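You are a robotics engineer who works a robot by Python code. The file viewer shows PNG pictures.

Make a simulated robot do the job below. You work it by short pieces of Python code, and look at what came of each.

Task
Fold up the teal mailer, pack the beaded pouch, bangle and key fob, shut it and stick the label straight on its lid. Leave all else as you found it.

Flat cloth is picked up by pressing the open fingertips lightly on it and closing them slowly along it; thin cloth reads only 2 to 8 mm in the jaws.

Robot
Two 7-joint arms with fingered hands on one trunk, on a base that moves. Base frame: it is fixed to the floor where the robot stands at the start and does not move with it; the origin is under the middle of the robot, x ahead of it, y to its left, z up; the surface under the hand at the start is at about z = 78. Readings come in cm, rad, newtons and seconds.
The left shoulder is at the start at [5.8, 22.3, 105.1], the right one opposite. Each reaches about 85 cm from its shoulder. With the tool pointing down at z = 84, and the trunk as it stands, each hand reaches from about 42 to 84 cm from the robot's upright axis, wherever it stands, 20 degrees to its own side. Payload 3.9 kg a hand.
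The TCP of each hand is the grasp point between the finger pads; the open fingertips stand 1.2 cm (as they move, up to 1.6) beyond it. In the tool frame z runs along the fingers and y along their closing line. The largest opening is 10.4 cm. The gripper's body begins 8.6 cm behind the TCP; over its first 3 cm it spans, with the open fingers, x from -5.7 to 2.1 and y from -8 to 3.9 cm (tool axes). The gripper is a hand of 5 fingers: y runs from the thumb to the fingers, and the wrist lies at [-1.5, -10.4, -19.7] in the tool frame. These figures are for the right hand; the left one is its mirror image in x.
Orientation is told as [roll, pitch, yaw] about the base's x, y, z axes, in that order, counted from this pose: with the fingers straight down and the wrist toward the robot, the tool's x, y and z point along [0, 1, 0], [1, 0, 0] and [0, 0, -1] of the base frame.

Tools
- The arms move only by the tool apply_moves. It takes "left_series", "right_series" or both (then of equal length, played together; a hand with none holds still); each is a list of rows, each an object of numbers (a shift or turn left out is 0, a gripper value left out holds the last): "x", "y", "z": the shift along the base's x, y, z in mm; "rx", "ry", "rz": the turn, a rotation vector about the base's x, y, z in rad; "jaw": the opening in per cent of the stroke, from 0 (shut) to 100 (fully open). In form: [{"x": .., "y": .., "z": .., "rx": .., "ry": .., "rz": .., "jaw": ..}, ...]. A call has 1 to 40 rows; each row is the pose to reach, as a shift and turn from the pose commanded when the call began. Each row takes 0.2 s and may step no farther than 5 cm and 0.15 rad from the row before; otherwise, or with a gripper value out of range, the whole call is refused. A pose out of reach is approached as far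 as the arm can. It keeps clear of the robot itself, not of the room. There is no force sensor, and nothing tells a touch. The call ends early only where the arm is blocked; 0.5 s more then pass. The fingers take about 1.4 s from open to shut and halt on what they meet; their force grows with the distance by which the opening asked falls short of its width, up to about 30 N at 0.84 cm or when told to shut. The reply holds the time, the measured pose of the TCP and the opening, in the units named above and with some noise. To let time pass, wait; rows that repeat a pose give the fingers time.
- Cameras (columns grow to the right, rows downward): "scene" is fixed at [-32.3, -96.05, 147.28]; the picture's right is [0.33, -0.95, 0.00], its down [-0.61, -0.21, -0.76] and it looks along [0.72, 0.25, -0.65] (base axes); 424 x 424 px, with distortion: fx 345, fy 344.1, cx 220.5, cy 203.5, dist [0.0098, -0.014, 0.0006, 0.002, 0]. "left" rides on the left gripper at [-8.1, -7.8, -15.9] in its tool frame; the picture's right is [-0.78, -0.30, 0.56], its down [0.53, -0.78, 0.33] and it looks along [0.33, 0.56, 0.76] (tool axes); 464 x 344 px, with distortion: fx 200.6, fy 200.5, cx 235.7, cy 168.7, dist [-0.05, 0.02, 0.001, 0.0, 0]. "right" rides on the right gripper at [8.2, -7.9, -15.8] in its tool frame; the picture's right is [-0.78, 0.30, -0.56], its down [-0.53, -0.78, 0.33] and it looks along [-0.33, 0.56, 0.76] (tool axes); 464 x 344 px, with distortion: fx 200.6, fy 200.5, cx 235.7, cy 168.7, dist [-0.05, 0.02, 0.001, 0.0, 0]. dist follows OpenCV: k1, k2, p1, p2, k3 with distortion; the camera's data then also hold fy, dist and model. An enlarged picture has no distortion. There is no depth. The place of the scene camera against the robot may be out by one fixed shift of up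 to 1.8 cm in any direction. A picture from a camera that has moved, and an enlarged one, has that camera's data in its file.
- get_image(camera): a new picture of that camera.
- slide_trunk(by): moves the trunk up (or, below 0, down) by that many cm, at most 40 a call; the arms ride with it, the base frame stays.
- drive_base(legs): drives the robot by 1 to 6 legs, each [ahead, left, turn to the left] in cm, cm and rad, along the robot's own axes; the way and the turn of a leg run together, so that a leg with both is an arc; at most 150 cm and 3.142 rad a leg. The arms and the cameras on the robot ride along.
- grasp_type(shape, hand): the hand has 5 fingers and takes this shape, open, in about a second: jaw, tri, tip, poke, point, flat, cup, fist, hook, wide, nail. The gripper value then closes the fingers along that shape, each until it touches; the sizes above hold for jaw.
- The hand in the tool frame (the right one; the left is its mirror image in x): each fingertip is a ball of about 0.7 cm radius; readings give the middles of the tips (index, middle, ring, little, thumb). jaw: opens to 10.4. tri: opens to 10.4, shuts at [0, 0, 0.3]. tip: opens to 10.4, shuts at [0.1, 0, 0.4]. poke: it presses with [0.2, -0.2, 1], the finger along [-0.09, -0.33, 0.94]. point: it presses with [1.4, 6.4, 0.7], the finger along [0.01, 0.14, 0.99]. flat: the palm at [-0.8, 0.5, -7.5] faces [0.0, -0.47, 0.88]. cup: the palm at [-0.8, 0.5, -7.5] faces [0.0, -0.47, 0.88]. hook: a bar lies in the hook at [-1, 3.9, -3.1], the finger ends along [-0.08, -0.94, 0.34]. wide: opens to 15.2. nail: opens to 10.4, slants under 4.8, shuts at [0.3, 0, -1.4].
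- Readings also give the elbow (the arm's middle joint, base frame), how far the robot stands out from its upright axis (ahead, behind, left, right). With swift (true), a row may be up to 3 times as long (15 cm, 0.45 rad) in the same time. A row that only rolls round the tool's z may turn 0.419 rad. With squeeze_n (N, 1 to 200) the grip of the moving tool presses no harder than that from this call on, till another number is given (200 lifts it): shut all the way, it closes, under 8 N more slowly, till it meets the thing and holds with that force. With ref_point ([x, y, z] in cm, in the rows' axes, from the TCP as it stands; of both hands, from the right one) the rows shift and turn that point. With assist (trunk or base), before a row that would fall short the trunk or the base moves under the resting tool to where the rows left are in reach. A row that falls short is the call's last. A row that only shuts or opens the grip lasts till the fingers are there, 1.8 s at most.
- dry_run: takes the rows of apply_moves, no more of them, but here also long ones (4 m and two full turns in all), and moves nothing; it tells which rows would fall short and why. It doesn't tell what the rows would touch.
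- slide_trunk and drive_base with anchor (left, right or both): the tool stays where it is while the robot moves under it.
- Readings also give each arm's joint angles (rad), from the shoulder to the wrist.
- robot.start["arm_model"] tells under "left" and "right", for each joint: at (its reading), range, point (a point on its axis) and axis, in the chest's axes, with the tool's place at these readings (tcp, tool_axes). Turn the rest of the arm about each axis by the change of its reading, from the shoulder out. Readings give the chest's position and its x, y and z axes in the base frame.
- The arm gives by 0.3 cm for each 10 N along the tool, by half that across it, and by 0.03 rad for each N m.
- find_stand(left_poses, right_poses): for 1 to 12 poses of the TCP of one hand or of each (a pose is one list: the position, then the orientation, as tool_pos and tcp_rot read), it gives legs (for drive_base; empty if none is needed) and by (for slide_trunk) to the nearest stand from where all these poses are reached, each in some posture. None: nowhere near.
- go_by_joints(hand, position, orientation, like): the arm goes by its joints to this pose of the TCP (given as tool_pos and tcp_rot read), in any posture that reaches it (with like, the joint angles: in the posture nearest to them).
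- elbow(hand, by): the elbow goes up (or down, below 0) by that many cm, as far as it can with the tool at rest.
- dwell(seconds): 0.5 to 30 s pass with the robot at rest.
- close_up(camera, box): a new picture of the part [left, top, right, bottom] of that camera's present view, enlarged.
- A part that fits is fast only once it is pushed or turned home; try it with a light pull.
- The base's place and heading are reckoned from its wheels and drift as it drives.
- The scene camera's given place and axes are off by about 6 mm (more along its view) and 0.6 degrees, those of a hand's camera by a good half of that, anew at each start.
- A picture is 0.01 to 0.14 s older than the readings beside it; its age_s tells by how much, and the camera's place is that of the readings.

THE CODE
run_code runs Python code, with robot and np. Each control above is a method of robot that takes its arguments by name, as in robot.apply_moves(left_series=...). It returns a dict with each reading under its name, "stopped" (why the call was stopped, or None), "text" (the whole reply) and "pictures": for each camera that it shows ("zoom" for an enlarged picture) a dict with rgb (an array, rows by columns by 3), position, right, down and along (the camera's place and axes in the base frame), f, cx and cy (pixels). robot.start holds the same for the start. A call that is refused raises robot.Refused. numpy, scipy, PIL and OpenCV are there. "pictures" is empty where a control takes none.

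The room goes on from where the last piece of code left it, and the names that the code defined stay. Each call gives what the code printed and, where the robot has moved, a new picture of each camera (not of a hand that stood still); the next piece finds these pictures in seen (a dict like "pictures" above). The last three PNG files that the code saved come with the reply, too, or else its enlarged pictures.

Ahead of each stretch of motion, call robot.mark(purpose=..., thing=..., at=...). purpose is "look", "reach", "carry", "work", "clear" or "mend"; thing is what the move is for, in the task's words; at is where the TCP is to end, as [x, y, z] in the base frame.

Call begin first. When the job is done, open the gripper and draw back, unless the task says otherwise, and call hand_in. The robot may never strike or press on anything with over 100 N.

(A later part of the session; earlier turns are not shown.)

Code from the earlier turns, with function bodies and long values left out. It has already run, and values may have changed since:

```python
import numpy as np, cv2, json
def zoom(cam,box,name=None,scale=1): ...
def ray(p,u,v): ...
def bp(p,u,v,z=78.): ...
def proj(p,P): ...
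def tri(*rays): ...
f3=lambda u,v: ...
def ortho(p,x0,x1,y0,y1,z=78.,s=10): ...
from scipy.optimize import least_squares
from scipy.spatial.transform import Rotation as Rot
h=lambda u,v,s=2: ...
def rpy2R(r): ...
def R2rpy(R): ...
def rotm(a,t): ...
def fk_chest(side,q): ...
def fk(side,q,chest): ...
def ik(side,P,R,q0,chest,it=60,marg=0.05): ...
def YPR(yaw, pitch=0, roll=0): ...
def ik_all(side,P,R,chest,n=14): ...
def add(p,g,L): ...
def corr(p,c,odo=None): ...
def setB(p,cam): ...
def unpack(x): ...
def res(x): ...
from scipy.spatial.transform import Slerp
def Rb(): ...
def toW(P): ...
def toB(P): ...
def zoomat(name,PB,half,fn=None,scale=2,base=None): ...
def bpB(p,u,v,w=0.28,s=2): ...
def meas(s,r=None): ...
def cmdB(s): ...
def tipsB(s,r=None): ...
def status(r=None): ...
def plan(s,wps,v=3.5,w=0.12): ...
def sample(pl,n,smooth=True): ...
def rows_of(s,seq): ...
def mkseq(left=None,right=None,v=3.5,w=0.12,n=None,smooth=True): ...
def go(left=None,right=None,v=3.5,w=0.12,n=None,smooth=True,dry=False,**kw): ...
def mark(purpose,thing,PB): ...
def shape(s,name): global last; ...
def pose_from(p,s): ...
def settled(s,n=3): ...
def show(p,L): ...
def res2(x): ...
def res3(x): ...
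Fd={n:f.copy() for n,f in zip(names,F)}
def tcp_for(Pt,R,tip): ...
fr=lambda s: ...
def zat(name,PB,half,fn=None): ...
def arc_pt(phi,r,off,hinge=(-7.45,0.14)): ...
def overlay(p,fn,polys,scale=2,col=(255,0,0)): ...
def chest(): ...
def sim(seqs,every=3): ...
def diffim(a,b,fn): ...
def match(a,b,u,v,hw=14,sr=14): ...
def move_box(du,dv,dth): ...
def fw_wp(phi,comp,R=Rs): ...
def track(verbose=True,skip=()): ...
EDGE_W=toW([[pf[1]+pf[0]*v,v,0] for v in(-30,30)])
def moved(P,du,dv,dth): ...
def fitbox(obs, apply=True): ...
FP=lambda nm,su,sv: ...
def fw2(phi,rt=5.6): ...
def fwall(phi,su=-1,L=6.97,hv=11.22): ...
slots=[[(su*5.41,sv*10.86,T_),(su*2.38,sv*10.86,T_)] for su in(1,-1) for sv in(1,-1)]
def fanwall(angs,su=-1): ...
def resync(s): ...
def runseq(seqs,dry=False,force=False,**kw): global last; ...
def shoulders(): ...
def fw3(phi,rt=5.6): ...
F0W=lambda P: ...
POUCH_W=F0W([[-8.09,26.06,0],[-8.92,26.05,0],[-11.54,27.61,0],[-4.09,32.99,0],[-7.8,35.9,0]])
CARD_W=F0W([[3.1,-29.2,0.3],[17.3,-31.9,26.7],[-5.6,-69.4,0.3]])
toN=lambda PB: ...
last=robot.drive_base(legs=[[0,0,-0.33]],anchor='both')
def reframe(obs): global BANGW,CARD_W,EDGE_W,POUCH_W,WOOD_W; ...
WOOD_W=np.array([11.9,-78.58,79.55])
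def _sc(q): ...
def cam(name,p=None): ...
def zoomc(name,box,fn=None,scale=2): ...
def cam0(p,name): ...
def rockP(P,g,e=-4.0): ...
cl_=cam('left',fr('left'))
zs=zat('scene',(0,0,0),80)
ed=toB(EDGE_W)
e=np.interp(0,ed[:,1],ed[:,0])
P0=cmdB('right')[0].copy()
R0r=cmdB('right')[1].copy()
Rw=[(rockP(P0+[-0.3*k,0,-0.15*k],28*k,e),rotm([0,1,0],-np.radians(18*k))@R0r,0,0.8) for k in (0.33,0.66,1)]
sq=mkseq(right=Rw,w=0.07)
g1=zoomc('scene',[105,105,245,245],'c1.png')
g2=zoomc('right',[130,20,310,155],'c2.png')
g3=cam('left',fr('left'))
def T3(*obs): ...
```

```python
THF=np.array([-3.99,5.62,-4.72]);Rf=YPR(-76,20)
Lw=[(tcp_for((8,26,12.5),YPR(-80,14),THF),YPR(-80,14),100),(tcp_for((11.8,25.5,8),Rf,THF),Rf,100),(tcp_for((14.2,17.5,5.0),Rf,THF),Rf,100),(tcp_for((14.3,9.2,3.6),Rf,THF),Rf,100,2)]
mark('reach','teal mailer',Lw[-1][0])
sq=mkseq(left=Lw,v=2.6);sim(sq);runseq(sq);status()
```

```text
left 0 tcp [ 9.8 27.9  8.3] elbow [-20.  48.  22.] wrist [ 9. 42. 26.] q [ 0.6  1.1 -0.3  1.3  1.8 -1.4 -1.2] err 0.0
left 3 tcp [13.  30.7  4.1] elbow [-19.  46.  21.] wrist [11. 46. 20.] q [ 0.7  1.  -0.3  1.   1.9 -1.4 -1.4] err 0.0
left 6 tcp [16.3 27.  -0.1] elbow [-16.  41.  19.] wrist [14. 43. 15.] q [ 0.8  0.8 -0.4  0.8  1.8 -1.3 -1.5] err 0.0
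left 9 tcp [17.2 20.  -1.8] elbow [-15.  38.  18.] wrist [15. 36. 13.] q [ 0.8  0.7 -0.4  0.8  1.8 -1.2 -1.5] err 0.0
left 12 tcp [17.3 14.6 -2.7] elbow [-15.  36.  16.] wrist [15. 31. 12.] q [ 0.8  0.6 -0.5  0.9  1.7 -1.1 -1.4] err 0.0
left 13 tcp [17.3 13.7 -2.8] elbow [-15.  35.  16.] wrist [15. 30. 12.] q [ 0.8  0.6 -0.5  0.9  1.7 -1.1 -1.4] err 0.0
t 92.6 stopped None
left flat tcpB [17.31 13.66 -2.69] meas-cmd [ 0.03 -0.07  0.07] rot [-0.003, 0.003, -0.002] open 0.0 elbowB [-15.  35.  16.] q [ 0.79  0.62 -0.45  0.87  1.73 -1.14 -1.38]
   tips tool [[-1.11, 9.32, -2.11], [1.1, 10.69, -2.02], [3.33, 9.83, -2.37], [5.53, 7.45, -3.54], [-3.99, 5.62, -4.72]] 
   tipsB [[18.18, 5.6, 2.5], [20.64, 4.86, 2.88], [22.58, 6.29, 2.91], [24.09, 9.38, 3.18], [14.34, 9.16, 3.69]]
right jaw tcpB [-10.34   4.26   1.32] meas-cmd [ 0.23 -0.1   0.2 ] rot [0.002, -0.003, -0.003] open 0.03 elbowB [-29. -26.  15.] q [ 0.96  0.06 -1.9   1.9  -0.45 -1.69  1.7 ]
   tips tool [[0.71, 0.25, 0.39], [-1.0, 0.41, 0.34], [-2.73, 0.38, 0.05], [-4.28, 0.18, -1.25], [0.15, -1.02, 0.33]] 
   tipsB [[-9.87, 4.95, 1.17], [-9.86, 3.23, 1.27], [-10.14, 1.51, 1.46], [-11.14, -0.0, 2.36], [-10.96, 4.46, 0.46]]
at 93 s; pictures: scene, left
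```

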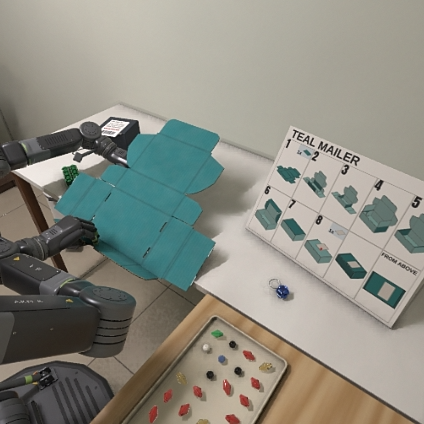

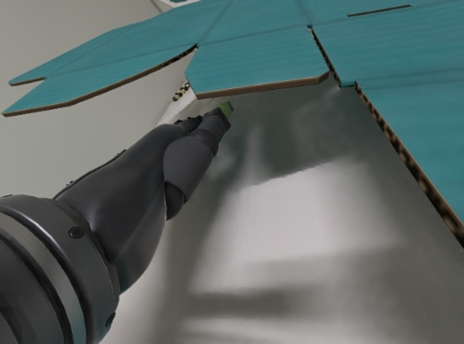

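```python
e=-4.25
H2=np.array([-5.6,4.3,1.25]);RH=YPR(0,2)
def rockpose(P,R,g): return rockP(P,g,e),rotm([0,1,0],-np.radians(g))@R
Pa=np.array([-10.0,4.36,2.1]);Ra=YPR(0,31)
Pb,Rb_=rockpose(H2+[0,0,0.6],RH,20)
seq=[]
P0,R0r,_=cmdB('right')
sl=lambda A,B,t:Slerp([0,1],Rot.from_matrix([A,B]))(t).as_matrix()
for t in (0.25,0.6,0.9,1): seq.append((P0+(Pa-P0)*t,sl(R0r,Ra,t),0))
for i in range(1,12):
    t=np.clip((i-2)/9,0,1);seq.append((Pa+(Pb-Pa)*t,sl(Ra,Rb_,t),min(100,i*12.5)))
for g,dz in ((19,0.2),(16,-0.05),(12,-0.2),(8,-0.35),(4,-0.5),(1,-0.6),(0,-0.65)):
    seq.append((*rockpose(H2+[0,0,dz],RH,g),100))
mark('work','teal mailer',seq[-1][0])
runseq({'right':seq},squeeze_n=200);status()
cr_=cam('right',fr('right'));overlay(cr_,'c1.png',slots+[fwall(80)]);zs=zat('scene',(3,0,3),70);overlay(zs,'c2.png',slots+[fwall(40,1)])
```

```text
t 98.7 stopped None
left flat tcpB [17.31 13.79 -2.86] meas-cmd [ 0.03  0.07 -0.1 ] rot [0.002, 0.002, -0.002] open 0.0 elbowB [-15.  35.  16.] q [ 0.79  0.62 -0.45  0.87  1.72 -1.14 -1.38]
   tips tool [[-1.11, 9.32, -2.11], [1.11, 10.58, -1.88], [3.33, 9.83, -2.37], [5.53, 7.45, -3.54], [-3.97, 5.61, -4.54]] 
   tipsB [[18.18, 5.72, 2.3], [20.64, 5.02, 2.51], [22.58, 6.4, 2.71], [24.08, 9.49, 3.0], [14.37, 9.22, 3.33]]
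right jaw tcpB [-5.28  4.29  1.54] meas-cmd [ 0.32 -0.01  0.94] rot [0.002, -0.039, -0.008] open 9.91 elbowB [-26. -26.  19.] q [ 1.12  0.03 -1.55  1.72  0.35 -1.49  1.36]
   tips tool [[0.53, 5.71, 0.33], [-1.09, 5.86, 0.23], [-2.78, 5.82, 0.0], [-4.31, 5.4, -1.68], [-0.04, -5.93, 0.21]] 
   tipsB [[0.44, 4.77, 1.64], [0.57, 3.15, 1.75], [0.5, 1.46, 1.97], [-0.06, -0.07, 3.61], [-11.18, 4.3, 0.9]]
at 99 s; pictures: scene, right, c1.png, c2.png
```

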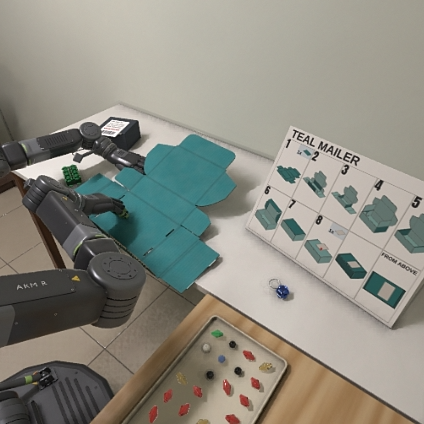

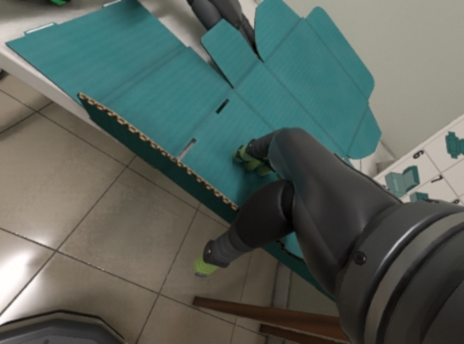

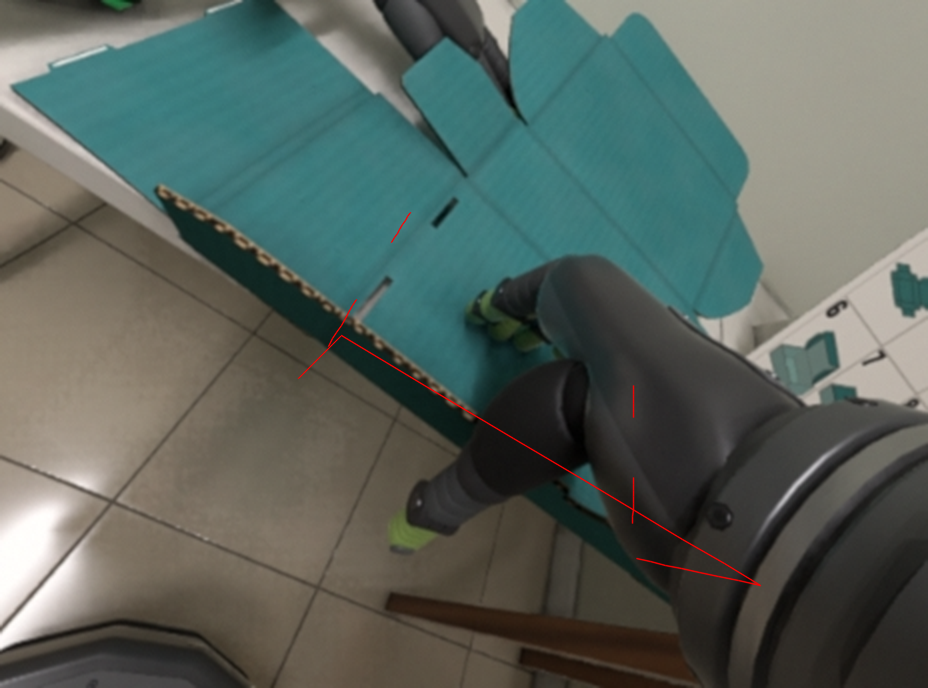

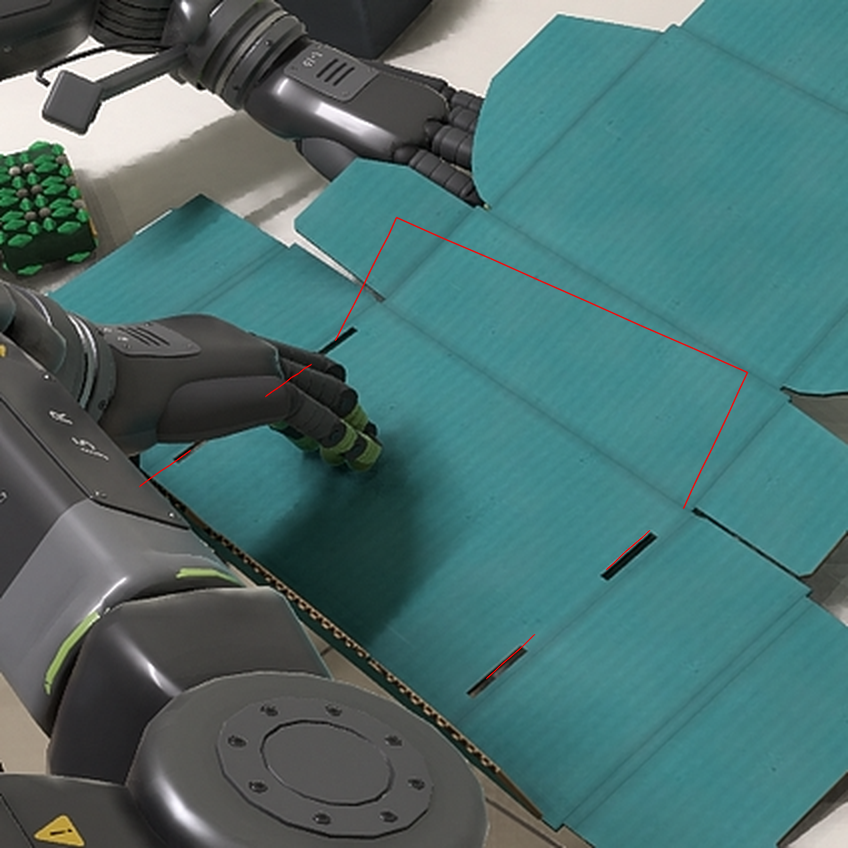

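```python
HZ=0.16
def hinge(P,p0,ax,deg): 
    return (P-p0)@rotm(ax,np.radians(deg)).T+p0
def art(panel,u,v,A,w=0.28):
    P=np.array([u,v,w],float);g=lambda k:A.get(k,0.);sv=1 if v>=0 else -1;sd='L' if sv>0 else 'R'
    fold_v=lambda P,v0,d:hinge(P,np.array([0,sv*v0,HZ]),[sv,0,0],d)
    fold_b=lambda P,u0,d:hinge(P,np.array([u0,0,HZ]),[0,-1,0],d)
    if panel=='fear':P=fold_v(P,11.2,g('fe'+sd))
    if panel=='bear':P=fold_v(P,11.2,g('be'+sd))
    if panel=='dust':P=fold_v(P,10.4,g('d'+sd))
    if panel=='tuck':P=fold_b(P,28.7,g('tuck'))
    if panel in('dust','tuck','lid'):P=fold_b(P,14.5,g('lid'))
    if panel in('dust','tuck','lid','bear','back'):P=fold_b(P,7.42,g('back'))
    if panel in('fear','front'):P=hinge(P,np.array([-7.42,0,HZ]),[0,1,0],g('front'))
    if panel=='inner':P=fold_v(P,19.4,g('i'+sd))
    if panel in('inner','strip'):P=fold_v(P,18.6,g('s'+sd))
    if panel in('inner','strip','outer'):P=fold_v(P,11.6,g('o'+sd))
    R=rotm([0,0,1],np.radians(g('yaw')))@rotm([0,1,0],-np.radians(g('pitch')))@rotm([1,0,0],np.radians(g('roll')))
    return R@P+[g('x'),g('y'),g('z')]
PAN={'slit':'base','slotA':'base','slotB':'base','out':'outer','inn':'inner','lidH':'lid','lidF':'lid','dust1':'dust','dust2':'dust','notch':'front'}
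def feat(nm,su,sv,A):
    pn=PAN.get(nm) or {'wall':'back' if su>0 else 'front','ear':'bear' if su>0 else 'fear','earC':'bear' if su>0 else 'fear','earB':'bear' if su>0 else 'fear'}[nm]
    return art(pn,Fd[nm][0]*su,Fd[nm][1]*sv,A)
Fd['earB']=np.array([8.15,18.11])
def outline(A):
    out=[]
    def pl(pn,pts): out.append([art(pn,u,v,A) for u,v in pts])
    pl('base',[(-7.45,11.3),(7.45,11.3),(7.45,-11.3),(-7.45,-11.3),(-7.45,11.3)])
    pl('front',[(-7.45,11.22),(-14.41,11.22),(-14.41,-11.22),(-7.45,-11.22)]);pl('back',[(7.45,11.22),(14.41,11.22),(14.41,-11.22),(7.45,-11.22)])
    pl('lid',[(14.6,10.45),(28.78,10.43),(28.78,-10.43),(14.6,-10.45)]);pl('tuck',[(28.8,9.9),(33,9.9),(34.6,8.3),(34.6,-8.3),(33,-9.9),(28.8,-9.9)])
    for s in(1,-1):
        for su,pn in((1,'bear'),(-1,'fear')): pl(pn,[(su*7.7,s*11.25),(su*7.7,s*17.7),(su*8.15,s*18.11),(su*12.63,s*18.11),(su*13.94,s*15.67),(su*13.94,s*11.25)])
        pl('dust',[(14.6,s*10.46),(15.3,s*12.3),(17.5,s*14.7),(20.72,s*16.55),(25.95,s*16.53),(28.2,s*10.45)])
        pl('outer',[(-7.48,s*11.7),(-7.48,s*18.6),(7.48,s*18.6),(7.48,s*11.7)]);pl('inner',[(-6.76,s*19.4),(-6.76,s*26.09),(6.76,s*26.09),(6.76,s*19.4),(-6.76,s*19.4)])
        for su in(1,-1): pl('base',[(su*5.41,s*10.86),(su*2.38,s*10.86)])
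    return out
def fitA(obs,A0,free,prior=None):
    def f(x):
        A=dict(A0);A.update(zip(free,x));o=[]
        for c,nm,su,sv,px,py in obs:
            P=toW(feat(nm,su,sv,A));o+=list((proj(c,P)[0]-h(px,py))/c['f']*np.dot(P-c['position'],c['along']))
        o+=[(A[k]-A0.get(k,0))*0.002 for k in free]
        return np.array(o)
    s_=least_squares(f,[A0.get(k,0.) for k in free],loss='soft_l1',f_scale=0.15);A=dict(A0);A.update(zip(free,s_.x))
    print({k:round(float(A[k]),2) for k in free},'res',np.abs(s_.fun[:2*len(obs)]).reshape(-1,2).max(1).round(2));return A
obs=[(zs,'slit',1,1,383,299),(zs,'slotA',1,1,354,329),(zs,'slit',1,-1,694,510),(zs,'slotA',1,-1,653,535),(zs,'slotB',1,-1,604,577),(zs,'slotB',-1,-1,523,649),(zs,'slotA',-1,-1,470,694),(zs,'lidH',1,1,490,207),(zs,'lidH',1,-1,781,389),(zs,'lidF',1,1,675,26),(zs,'dust1',1,1,558,14),(zs,'dust2',1,1,492,77),(zs,'ear',1,1,356,157),(zs,'inn',1,1,199,193),(zs,'out',1,1,293,243),(zs,'out',1,-1,808,592),
(cr_,'slit',1,1,466,176),(cr_,'slotA',1,1,456,200),(cr_,'slotB',1,1,435,226),(cr_,'slotB',-1,1,389,279),(cr_,'lidH',1,1,526,124),(cr_,'lidF',1,1,609,34),(cr_,'ear',1,1,446,37),(cr_,'inn',-1,1,11,86),(cr_,'out',1,1,379,93),(cr_,'dust1',1,-1,762,266)]
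ST=fitA(obs,{'back':30,'front':70},['x','y','z','yaw','pitch','roll','back','lid','dL','beL','oL','oR'])
overlay(cr_,'c1.png',outline(ST)+[[toB(EDGE_W[0]),toB(EDGE_W[1])]]);overlay(zs,'c2.png',outline(ST))
```

```text
{'x': 0.35, 'y': -0.93, 'z': 0.86, 'yaw': -8.12, 'pitch': 9.68, 'roll': 0.74, 'back': 11.07, 'lid': -0.14, 'dL': 5.59, 'beL': 15.02, 'oL': -0.87, 'oR': -1.23} res [0.05 0.02 0.06 0.05 0.07 0.06 0.15 0.12 0.05 0.11 0.03 0.08 0.08 0.2  0.06 0.2  0.08 0.19 0.15 0.12 0.15 0.17 0.08 0.12 0.23 0.32]
at 99 s; pictures: c1.png, c2.png
```

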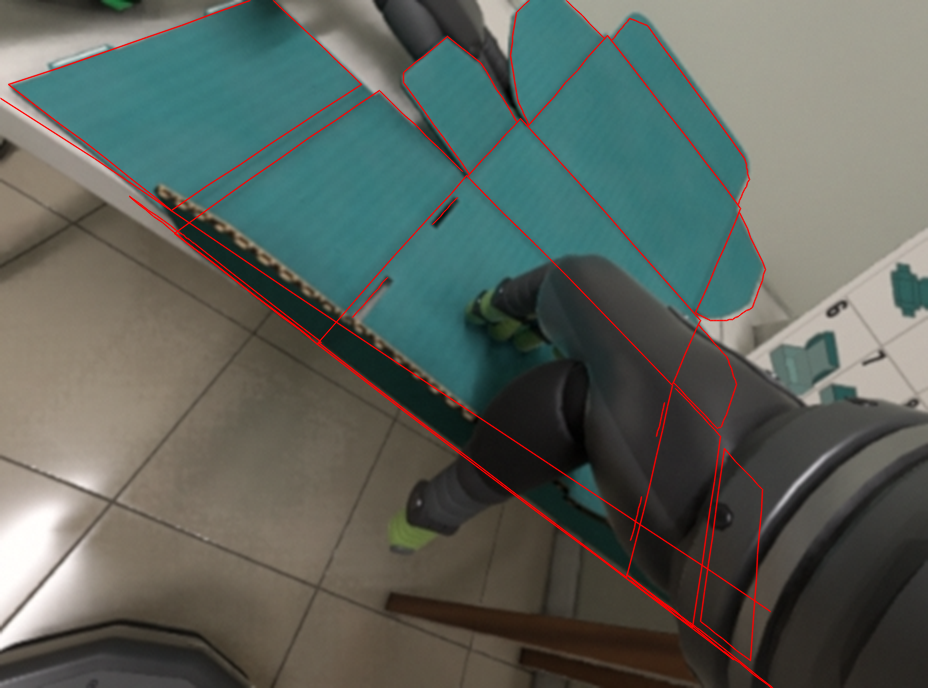

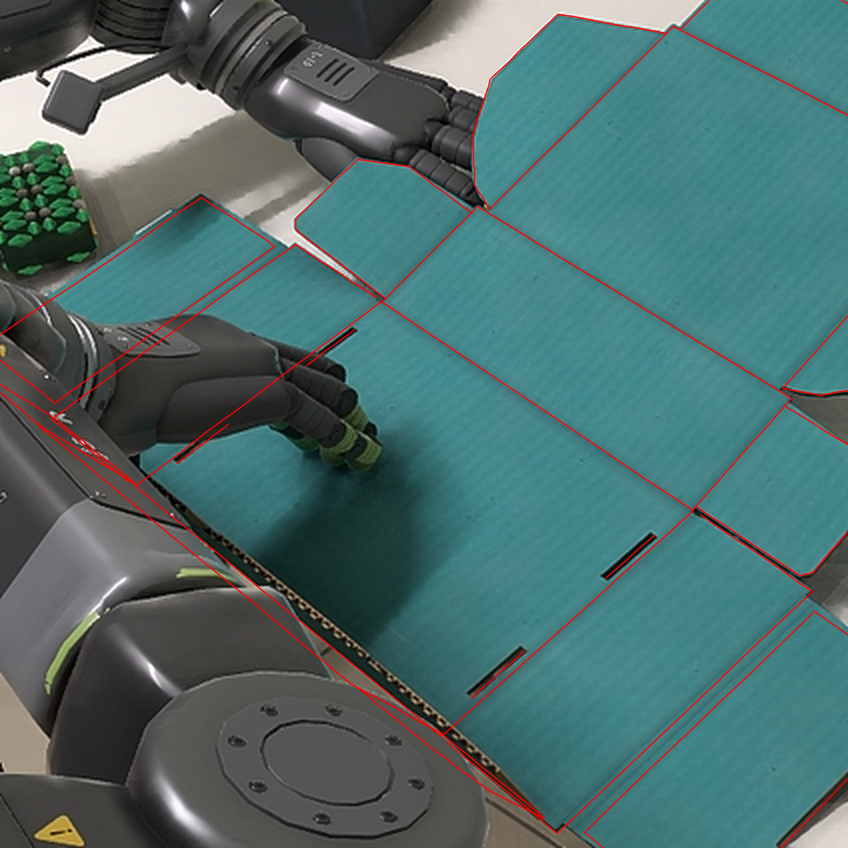

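```python
def adopt(A):
    move_box(A.get('x',0),A.get('y',0),np.radians(A.get('yaw',0)));A['x']=A['y']=A['yaw']=0.
adopt(ST)
print(tipsB('left')[4],tipsB('right'),toB(EDGE_W),cmdB('right')[0],shoulders())
def bw(psi,r=9.0,vv=9.4,hz=0.8,yaw=-72,p=20):
    a=np.radians(psi);R=YPR(yaw,p)
    return (tcp_for((7.42+r*np.cos(a)+1.13*np.sin(a),vv,hz+r*np.sin(a)-1.13*np.cos(a)),R,THF),R,100)
Lw=[bw(30,8.3,10.5,yaw=-69),bw(42,9,9.6,yaw=-71),bw(55),bw(65)]
Pr,Rr,_=cmdB('right')
Rw=[(Pr+[0.2,0,-0.6],None,100,0.25),(Pr+[0.2,0,-0.62],None,100,0.005)]
sq=mkseq(left=Lw,right=Rw,v=0.9);runseq(sq,dry=True);sim({'left':sq['left']});
```

```text
[12.44 12.02  3.33] [[ -0.72   5.66   1.64]
 [ -0.36   4.07   1.75]
 [ -0.19   2.39   1.97]
 [ -0.53   0.79   3.61]
 [-12.16   3.55   0.9 ]] [[ -2.25 -28.68   0.  ]
 [ -7.75  31.16   0.  ]] [-6.63  4.34  0.6 ] {'left': array([-42.56,  19.28,  35.49]), 'right': array([-50.41, -24.63,  35.65])}
DRY 12 every row is in reach
left 0 tcp [15.3 16.7 -2.8] elbow [-20.  33.  17.] wrist [10. 33. 12.] q [ 0.8  0.6 -0.5  0.8  1.7 -1.1 -1.4] err 0.0
left 3 tcp [17.5 15.5 -2.5] elbow [-17.  30.  18.] wrist [13. 32. 13.] q [ 1.   0.5 -0.5  0.6  1.7 -1.2 -1.5] err 0.0
left 6 tcp [17.5 14.4 -0.5] elbow [-17.  30.  19.] wrist [13. 31. 14.] q [ 1.   0.5 -0.5  0.7  1.7 -1.2 -1.4] err 0.0
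left 9 tcp [15.9 14.1  1.4] elbow [-18.  32.  18.] wrist [12. 30. 16.] q [ 0.9  0.6 -0.5  0.8  1.7 -1.2 -1.3] err 0.0
left 11 tcp [14.9 14.1  2.1] elbow [-19.  33.  18.] wrist [11. 30. 17.] q [ 0.9  0.6 -0.5  0.9  1.7 -1.2 -1.3] err 0.0
at 99 s; pictures: scene
```

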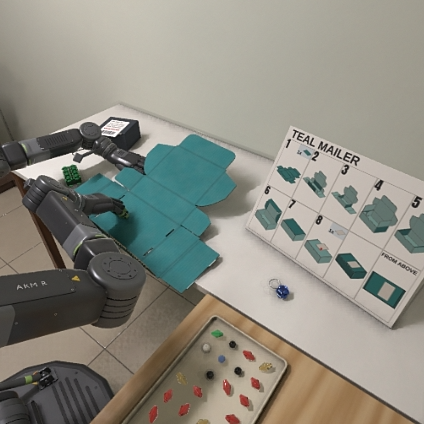

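```python
mark('work','teal mailer',Lw[-1][0])
runseq(sq);status()
cr_=cam('right',fr('right'));zs=zat('scene',(3,0,5),75)
A=dict(ST);A.update(back=65,pitch=0,z=0,roll=0,beL=0,dL=0,front=78)
overlay(cr_,'c1.png',outline(A));overlay(zs,'c2.png',outline(A))
```

```text
t 101.7 stopped None
left flat tcpB [14.84 14.03  2.22] meas-cmd [-0.07 -0.09  0.1 ] rot [0.0, 0.0, 0.006] open 0.0 elbowB [-19.  33.  18.] q [ 0.86  0.62 -0.47  0.96  1.68 -1.21 -1.27]
   tips tool [[-1.23, 9.11, -2.04], [1.11, 10.58, -1.88], [3.33, 9.83, -2.37], [5.53, 7.45, -3.54], [-4.06, 5.6, -4.76]] 
   tipsB [[16.15, 6.18, 7.26], [18.82, 5.55, 7.61], [20.66, 7.08, 7.81], [21.91, 10.28, 8.1], [12.13, 9.3, 8.61]]
right jaw tcpB [-5.85  4.26  0.85] meas-cmd [ 0.58 -0.08  0.87] rot [0.007, -0.036, -0.008] open 10.03 elbowB [-22. -29.  19.] q [ 1.11  0.02 -1.56  1.69  0.34 -1.46  1.36]
   tips tool [[0.53, 5.71, 0.33], [-0.97, 6.03, 0.4], [-2.78, 5.82, 0.0], [-4.27, 5.58, -1.8], [-0.06, -5.89, 0.14]] 
   tipsB [[-0.25, 5.54, 0.94], [0.27, 4.1, 0.89], [0.27, 2.27, 1.27], [0.11, 0.74, 3.04], [-11.66, 3.42, 0.29]]
at 102 s; pictures: scene, right, left, c1.png, c2.png
```

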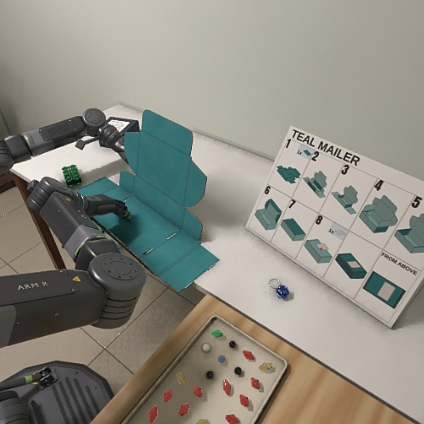

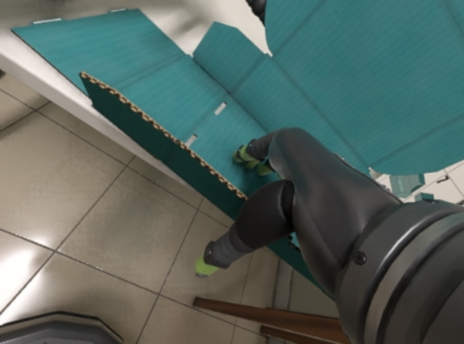

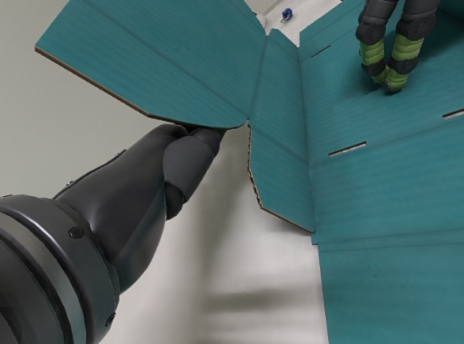

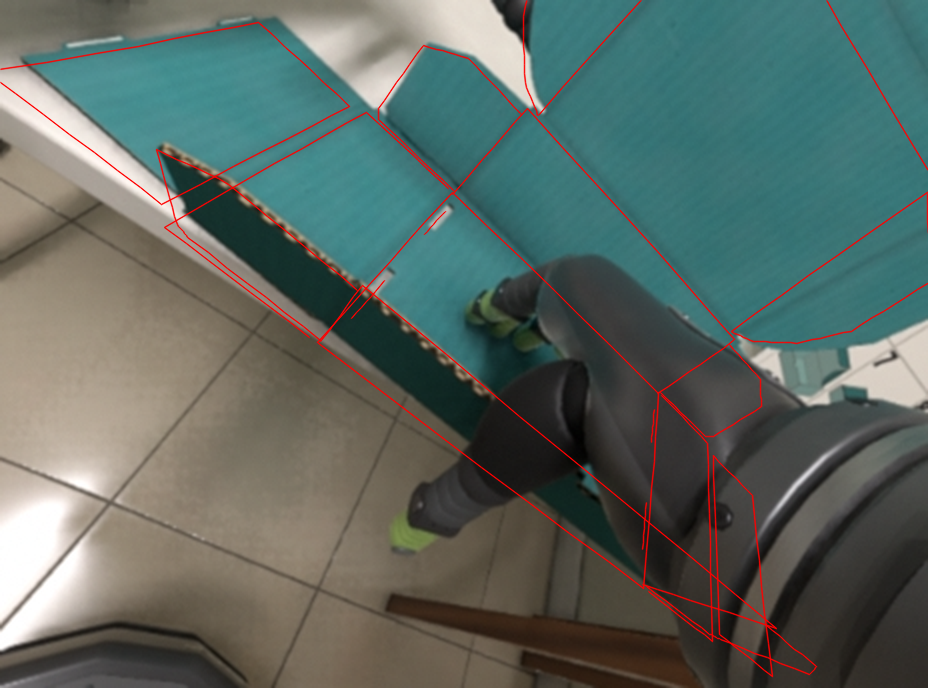

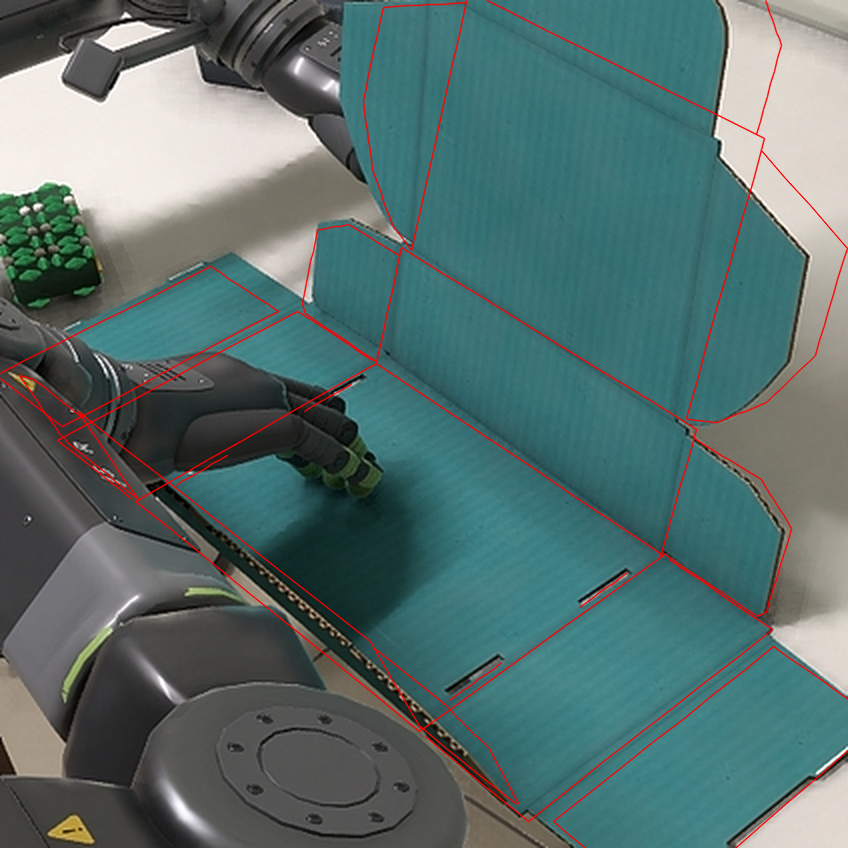

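```python
cl_=cam('left',fr('left'))
obs=[(zs,'slotA',1,1,365,377),(zs,'slotA',1,-1,629,571),(zs,'slotB',1,-1,579,602),(zs,'slotB',-1,-1,501,657),(zs,'slotA',-1,-1,446,690),(zs,'inn',1,1,232,253),(zs,'lidH',1,-1,677,421),(zs,'lidF',1,-1,719,138),(zs,'dust1',1,-1,807,257),
(cr_,'slotA',1,1,451,206),(cr_,'slotB',1,1,429,229),(cr_,'slotB',-1,1,390,271),(cr_,'inn',-1,1,21,59),(cr_,'inn',1,1,276,17),(cr_,'lidH',1,1,543,113),(cl_,'slotA',1,1,659,312),(cl_,'slotB',1,1,735,286),(cl_,'lidH',1,1,497,240),(cl_,'dust1',1,1,71,92)]
ST=fitA(obs,A,['x','y','yaw','back','lid','dL']);adopt(ST)
Lw=[bw(p,9,9.2,hz=0.2) for p in (80,95,110,125,138)]
Pr,Rr,_=cmdB('right')
mark('work','teal mailer',Lw[-1][0])
go(left=Lw,right=[(Pr+[0.2,0,0.15],None,100)],v=1.2);status()
cr_=cam('right',fr('right'));zs=zat('scene',(0,0,5),75);cl_=cam('left',fr('left'))
A=dict(ST);A.update(back=138,lid=-4)
overlay(cl_,'c1.png',outline(A));overlay(zs,'c2.png',outline(A))
```

```text
{'x': 0.55, 'y': 0.16, 'yaw': -1.9, 'back': 72.14, 'lid': 3.07, 'dL': 6.53} res [0.03 0.01 0.09 0.03 0.16 0.2  0.05 0.31 0.06 0.09 0.19 0.18 0.1  0.14 0.01 0.02 0.06 0.05 0.14]
t 104.3 stopped None
left flat tcpB [ 4.05 13.74  1.03] meas-cmd [-0.1  -0.18  0.33] rot [-0.005, 0.002, 0.007] open 0.0 elbowB [-28.  38.  16.] q [ 0.51  0.8  -0.41  1.45  1.74 -1.08 -1.12]
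   tips tool [[-1.09, 9.2, -2.07], [1.11, 10.58, -1.88], [3.33, 9.83, -2.37], [5.53, 7.45, -3.54], [-4.02, 5.67, -4.76]] 
   tipsB [[5.53, 5.89, 6.16], [8.05, 5.29, 6.45], [9.88, 6.82, 6.64], [11.13, 10.01, 6.91], [1.41, 8.99, 7.48]]
right jaw tcpB [-6.51  4.1   0.93] meas-cmd [0.41 0.15 0.8 ] rot [0.007, -0.033, -0.002] open 9.91 elbowB [-22. -30.  19.] q [ 1.11  0.02 -1.56  1.69  0.35 -1.46  1.35]
   tips tool [[0.53, 5.71, 0.33], [-1.09, 5.81, 0.41], [-2.74, 6.0, -0.03], [-4.3, 5.62, -1.75], [-0.06, -5.89, 0.14]] 
   tipsB [[-0.96, 5.6, 1.0], [-0.58, 4.02, 0.92], [-0.14, 2.42, 1.38], [-0.36, 0.8, 3.06], [-12.28, 3.03, 0.39]]
at 104 s; pictures: scene, left, c1.png, c2.png
```

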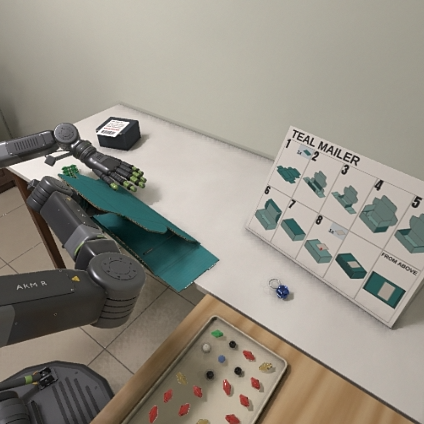

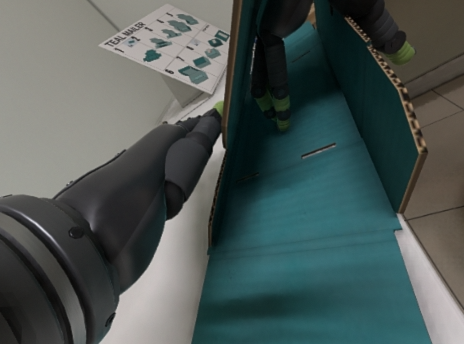

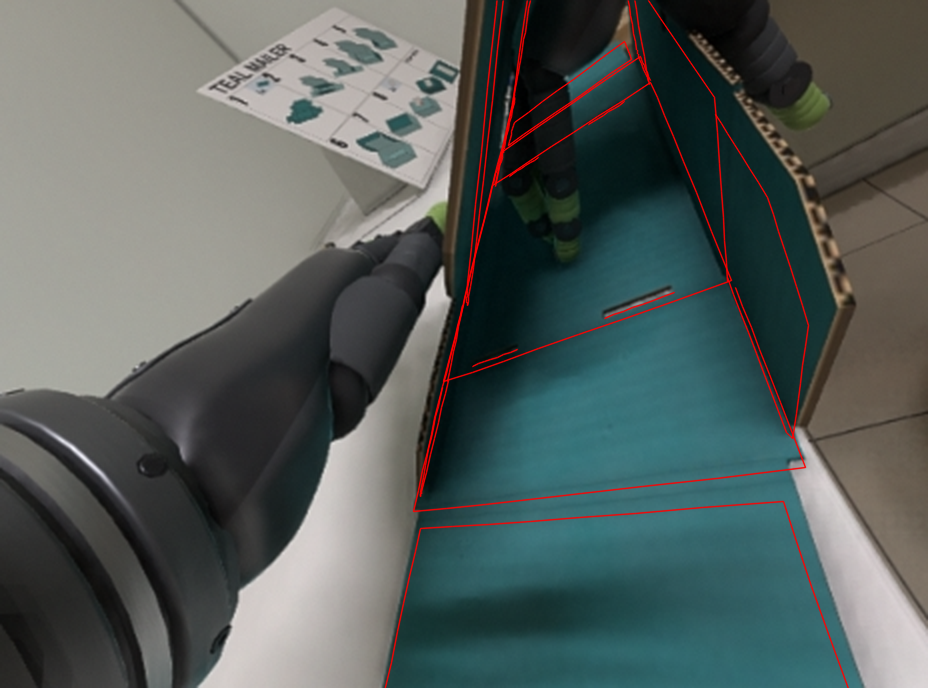

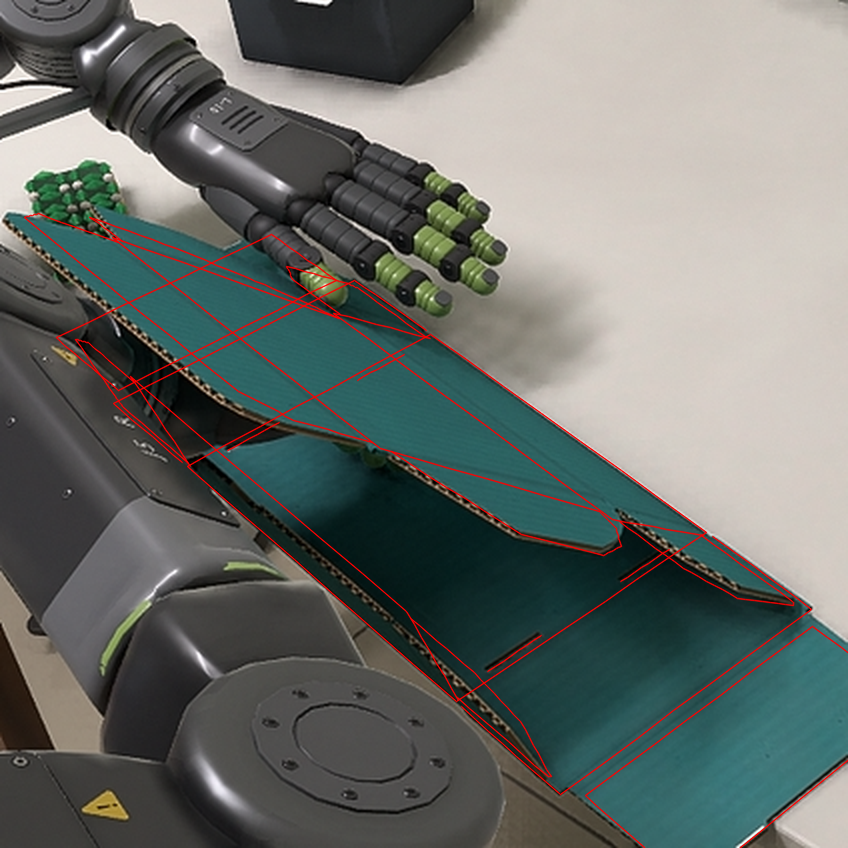

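```python
Pl,Rl,_=cmdB('left')
go(left=[(Pl+[-0.35,0,-0.7],None,100)],v=0.35);print(toB(last['left_tool_pos'])-cmdB('left')[0],last['left_fingertips'][4])
zs=zat('scene',(0,0,5),75);A.update(back=141,lid=-9);overlay(zs,'c3.png',outline(A))
Lw=[bw(p,9,vv,hz=0.2) for p,vv in ((125,9.2),(105,9.4),(85,9.8),(66,11))]+[(tcp_for((12.0,20,9.5),YPR(-70,16),THF),YPR(-70,16),100),(tcp_for((9.5,27,10),YPR(-62,10),THF),YPR(-62,10),100)]
Pr,Rr,_=cmdB('right')
mark('clear','teal mailer',Lw[-1][0])
go(left=Lw,right=[(Pr+[0.15,0,0.3],None,100)],v=2.2);status()
cr_=cam('right',fr('right'));zs=zat('scene',(3,0,8),80);cl_=cam('left',fr('left'))
A=dict(ST);A.update(back=70,lid=0,dL=0,front=70)
overlay(cl_,'c1.png',outline(A));overlay(zs,'c2.png',outline(A))
```

```text
[-0.07 -0.11  0.71] [-3.78, 5.8, -4.76]
t 109.8 stopped None
left flat tcpB [10.8  32.92  4.4 ] meas-cmd [-0.01 -0.12  0.03] rot [-0.002, 0.001, -0.001] open 0.0 elbowB [-24.  40.  22.] q [ 0.85  0.9  -0.45  0.91  1.72 -1.34 -1.29]
   tips tool [[-1.09, 9.2, -2.07], [1.11, 10.58, -1.88], [3.33, 9.83, -2.37], [5.53, 7.45, -3.54], [-4.14, 5.68, -4.73]] 
   tipsB [[13.92, 24.73, 8.06], [16.52, 24.53, 8.11], [18.1, 26.3, 8.45], [18.85, 29.58, 9.18], [9.39, 26.77, 10.06]]
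right jaw tcpB [-6.61  4.13  0.97] meas-cmd [0.16 0.18 0.54] rot [0.003, -0.02, -0.003] open 9.88 elbowB [-22. -29.  19.] q [ 1.11  0.02 -1.55  1.68  0.37 -1.46  1.34]
   tips tool [[0.53, 5.71, 0.33], [-1.07, 5.91, 0.42], [-2.74, 6.0, -0.03], [-4.3, 5.62, -1.75], [0.02, -5.89, 0.2]] 
   tipsB [[-1.06, 5.62, 0.96], [-0.59, 4.08, 0.88], [-0.24, 2.45, 1.33], [-0.44, 0.83, 3.03], [-12.4, 3.14, 0.45]]
at 110 s; pictures: scene, left, c3.png, c1.png, c2.png
```

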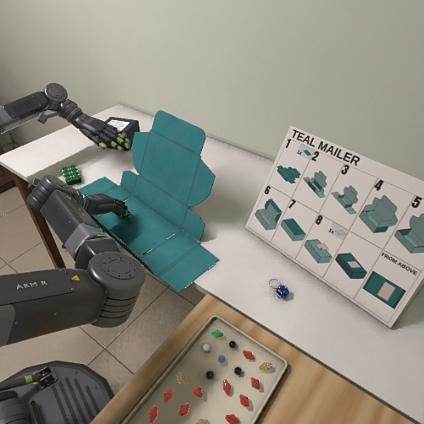

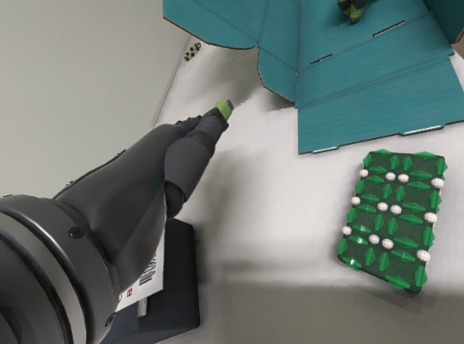

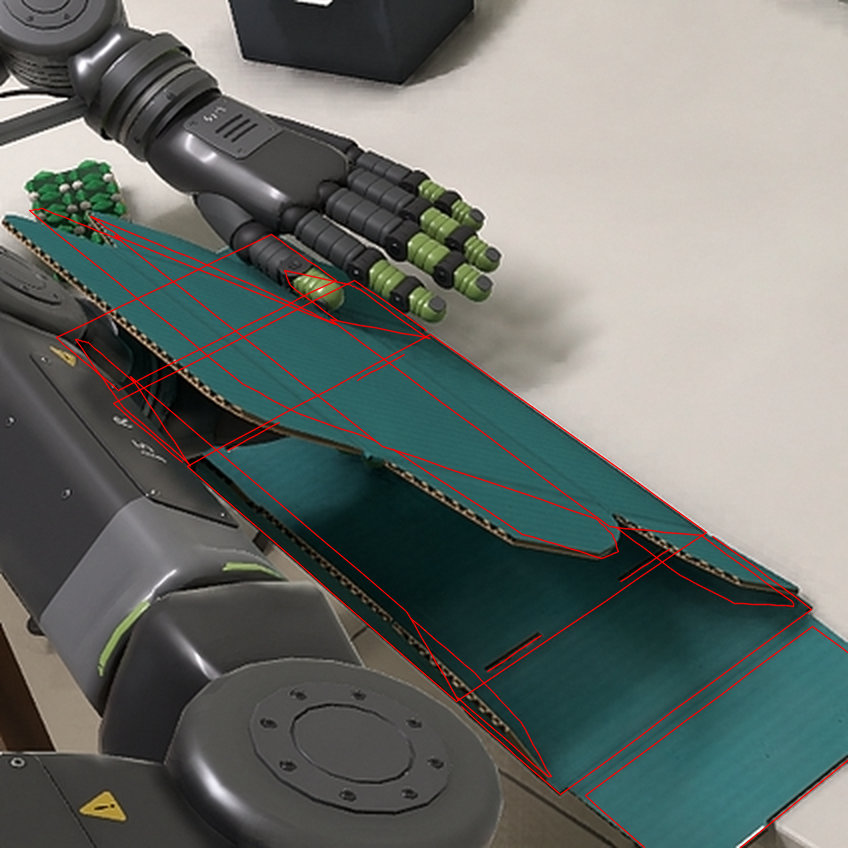

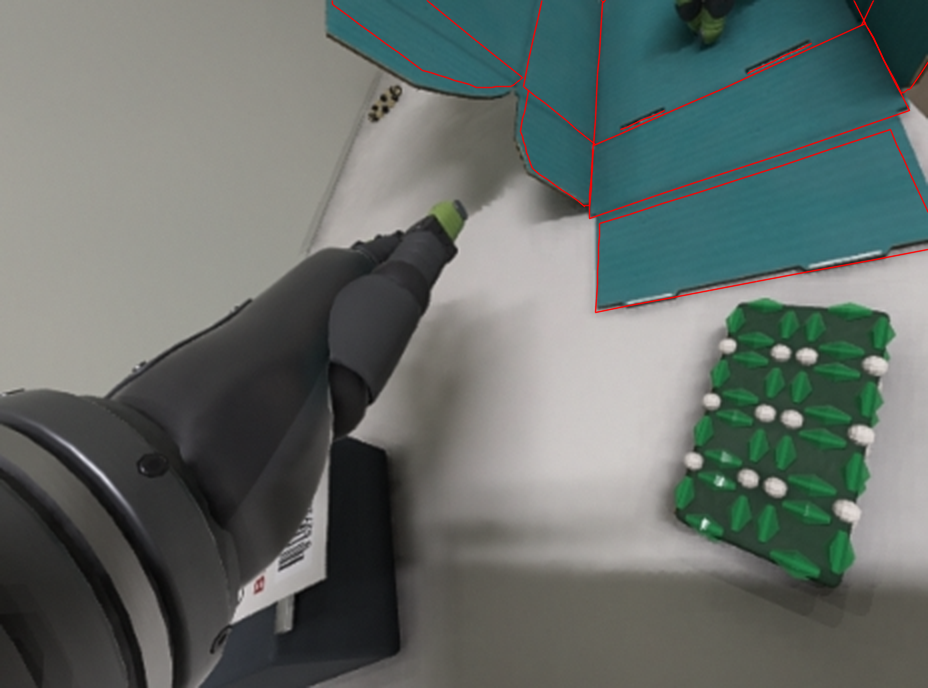

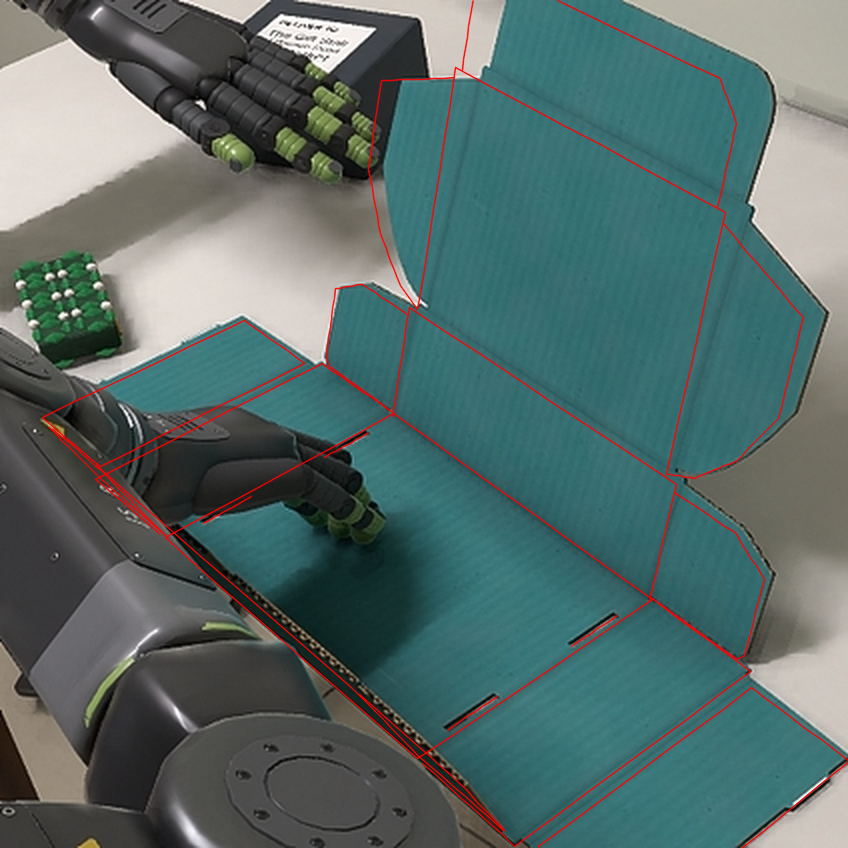

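```python
obs=[(zs,'slotA',1,1,367,432),(zs,'slotA',1,-1,616,616),(zs,'slotB',1,-1,570,643),(zs,'slotB',-1,-1,496,697),(zs,'slotA',-1,-1,447,727),(zs,'inn',1,1,247,316),(zs,'lidH',1,-1,673,472),(zs,'lidF',1,-1,752,205),(zs,'lidF',1,1,484,66),(zs,'dust1',1,-1,829,311),(zs,'ear',1,-1,773,573),
(cl_,'slotA',1,1,622,127),(cl_,'slotB',1,1,664,110),(cl_,'slotB',-1,1,748,71),(cl_,'slotA',-1,1,808,43),(cl_,'inn',1,1,598,307),(cl_,'dust2',1,1,326,36),(cl_,'lidH',1,1,516,87)]
ST=fitA(obs,A,['x','y','yaw','back','lid','dL']);adopt(ST)
mark('reach','teal mailer',cmdB('left')[0])
shape('left','wide');status();print(toB(EDGE_W),toB(WOOD_W),toB(CARD_W),toB(POUCH_W))
zw=zat('scene',cmdB('left')[0]+[0,0,4],36,'c1.png')
```

```text
{'x': 0.03, 'y': 0.05, 'yaw': 0.2, 'back': 64.65, 'lid': -0.29, 'dL': 27.22} res [0.04 0.11 0.08 0.09 0.09 0.31 0.13 0.19 0.09 0.09 0.12 0.21 0.03 0.12 0.18 0.32 5.6  0.07]
t 110.7 stopped None
left wide tcpB [10.93 32.79  4.56] meas-cmd [ 0.03 -0.16  0.19] rot [-0.002, 0.001, -0.003] open 12.72 elbowB [-24.  40.  22.] q [ 0.86  0.9  -0.45  0.91  1.72 -1.35 -1.29]
   tips tool [[-0.56, 8.27, -1.41], [1.12, 8.4, -1.25], [2.79, 8.37, -1.7], [4.74, 7.72, -3.76], [-0.96, -7.41, -0.93]] 
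   tipsB [[14.1, 25.54, 7.4], [15.66, 26.18, 7.26], [17.09, 27.05, 7.7], [18.36, 28.84, 9.61], [6.62, 38.95, 4.18]]
right jaw tcpB [-6.64  4.13  0.97] meas-cmd [0.14 0.22 0.54] rot [0.003, -0.02, -0.001] open 9.9 elbowB [-22. -29.  19.] q [ 1.11  0.02 -1.55  1.68  0.37 -1.46  1.34]
   tips tool [[0.53, 5.71, 0.33], [-1.07, 5.91, 0.42], [-2.74, 6.0, -0.03], [-4.3, 5.62, -1.75], [0.02, -5.89, 0.2]] 
   tipsB [[-1.09, 5.62, 0.96], [-0.62, 4.08, 0.88], [-0.27, 2.45, 1.33], [-0.47, 0.83, 3.03], [-12.43, 3.16, 0.45]]
[[ -1.97 -28.96   0.  ]
 [ -9.24  30.69   0.  ]] [ -2.75 -31.6    1.46] [[ 19.92 -24.11   0.3 ]
 [ 34.37 -24.49  26.7 ]
 [ 17.8  -65.19   0.3 ]] [[-0.01 28.63  0.  ]
 [-0.83 28.49  0.  ]
 [-3.67 29.61  0.  ]
 [ 2.82 36.11  0.  ]
 [-1.31 38.39  0.  ]]
at 111 s; pictures: scene, left, c1.png
```

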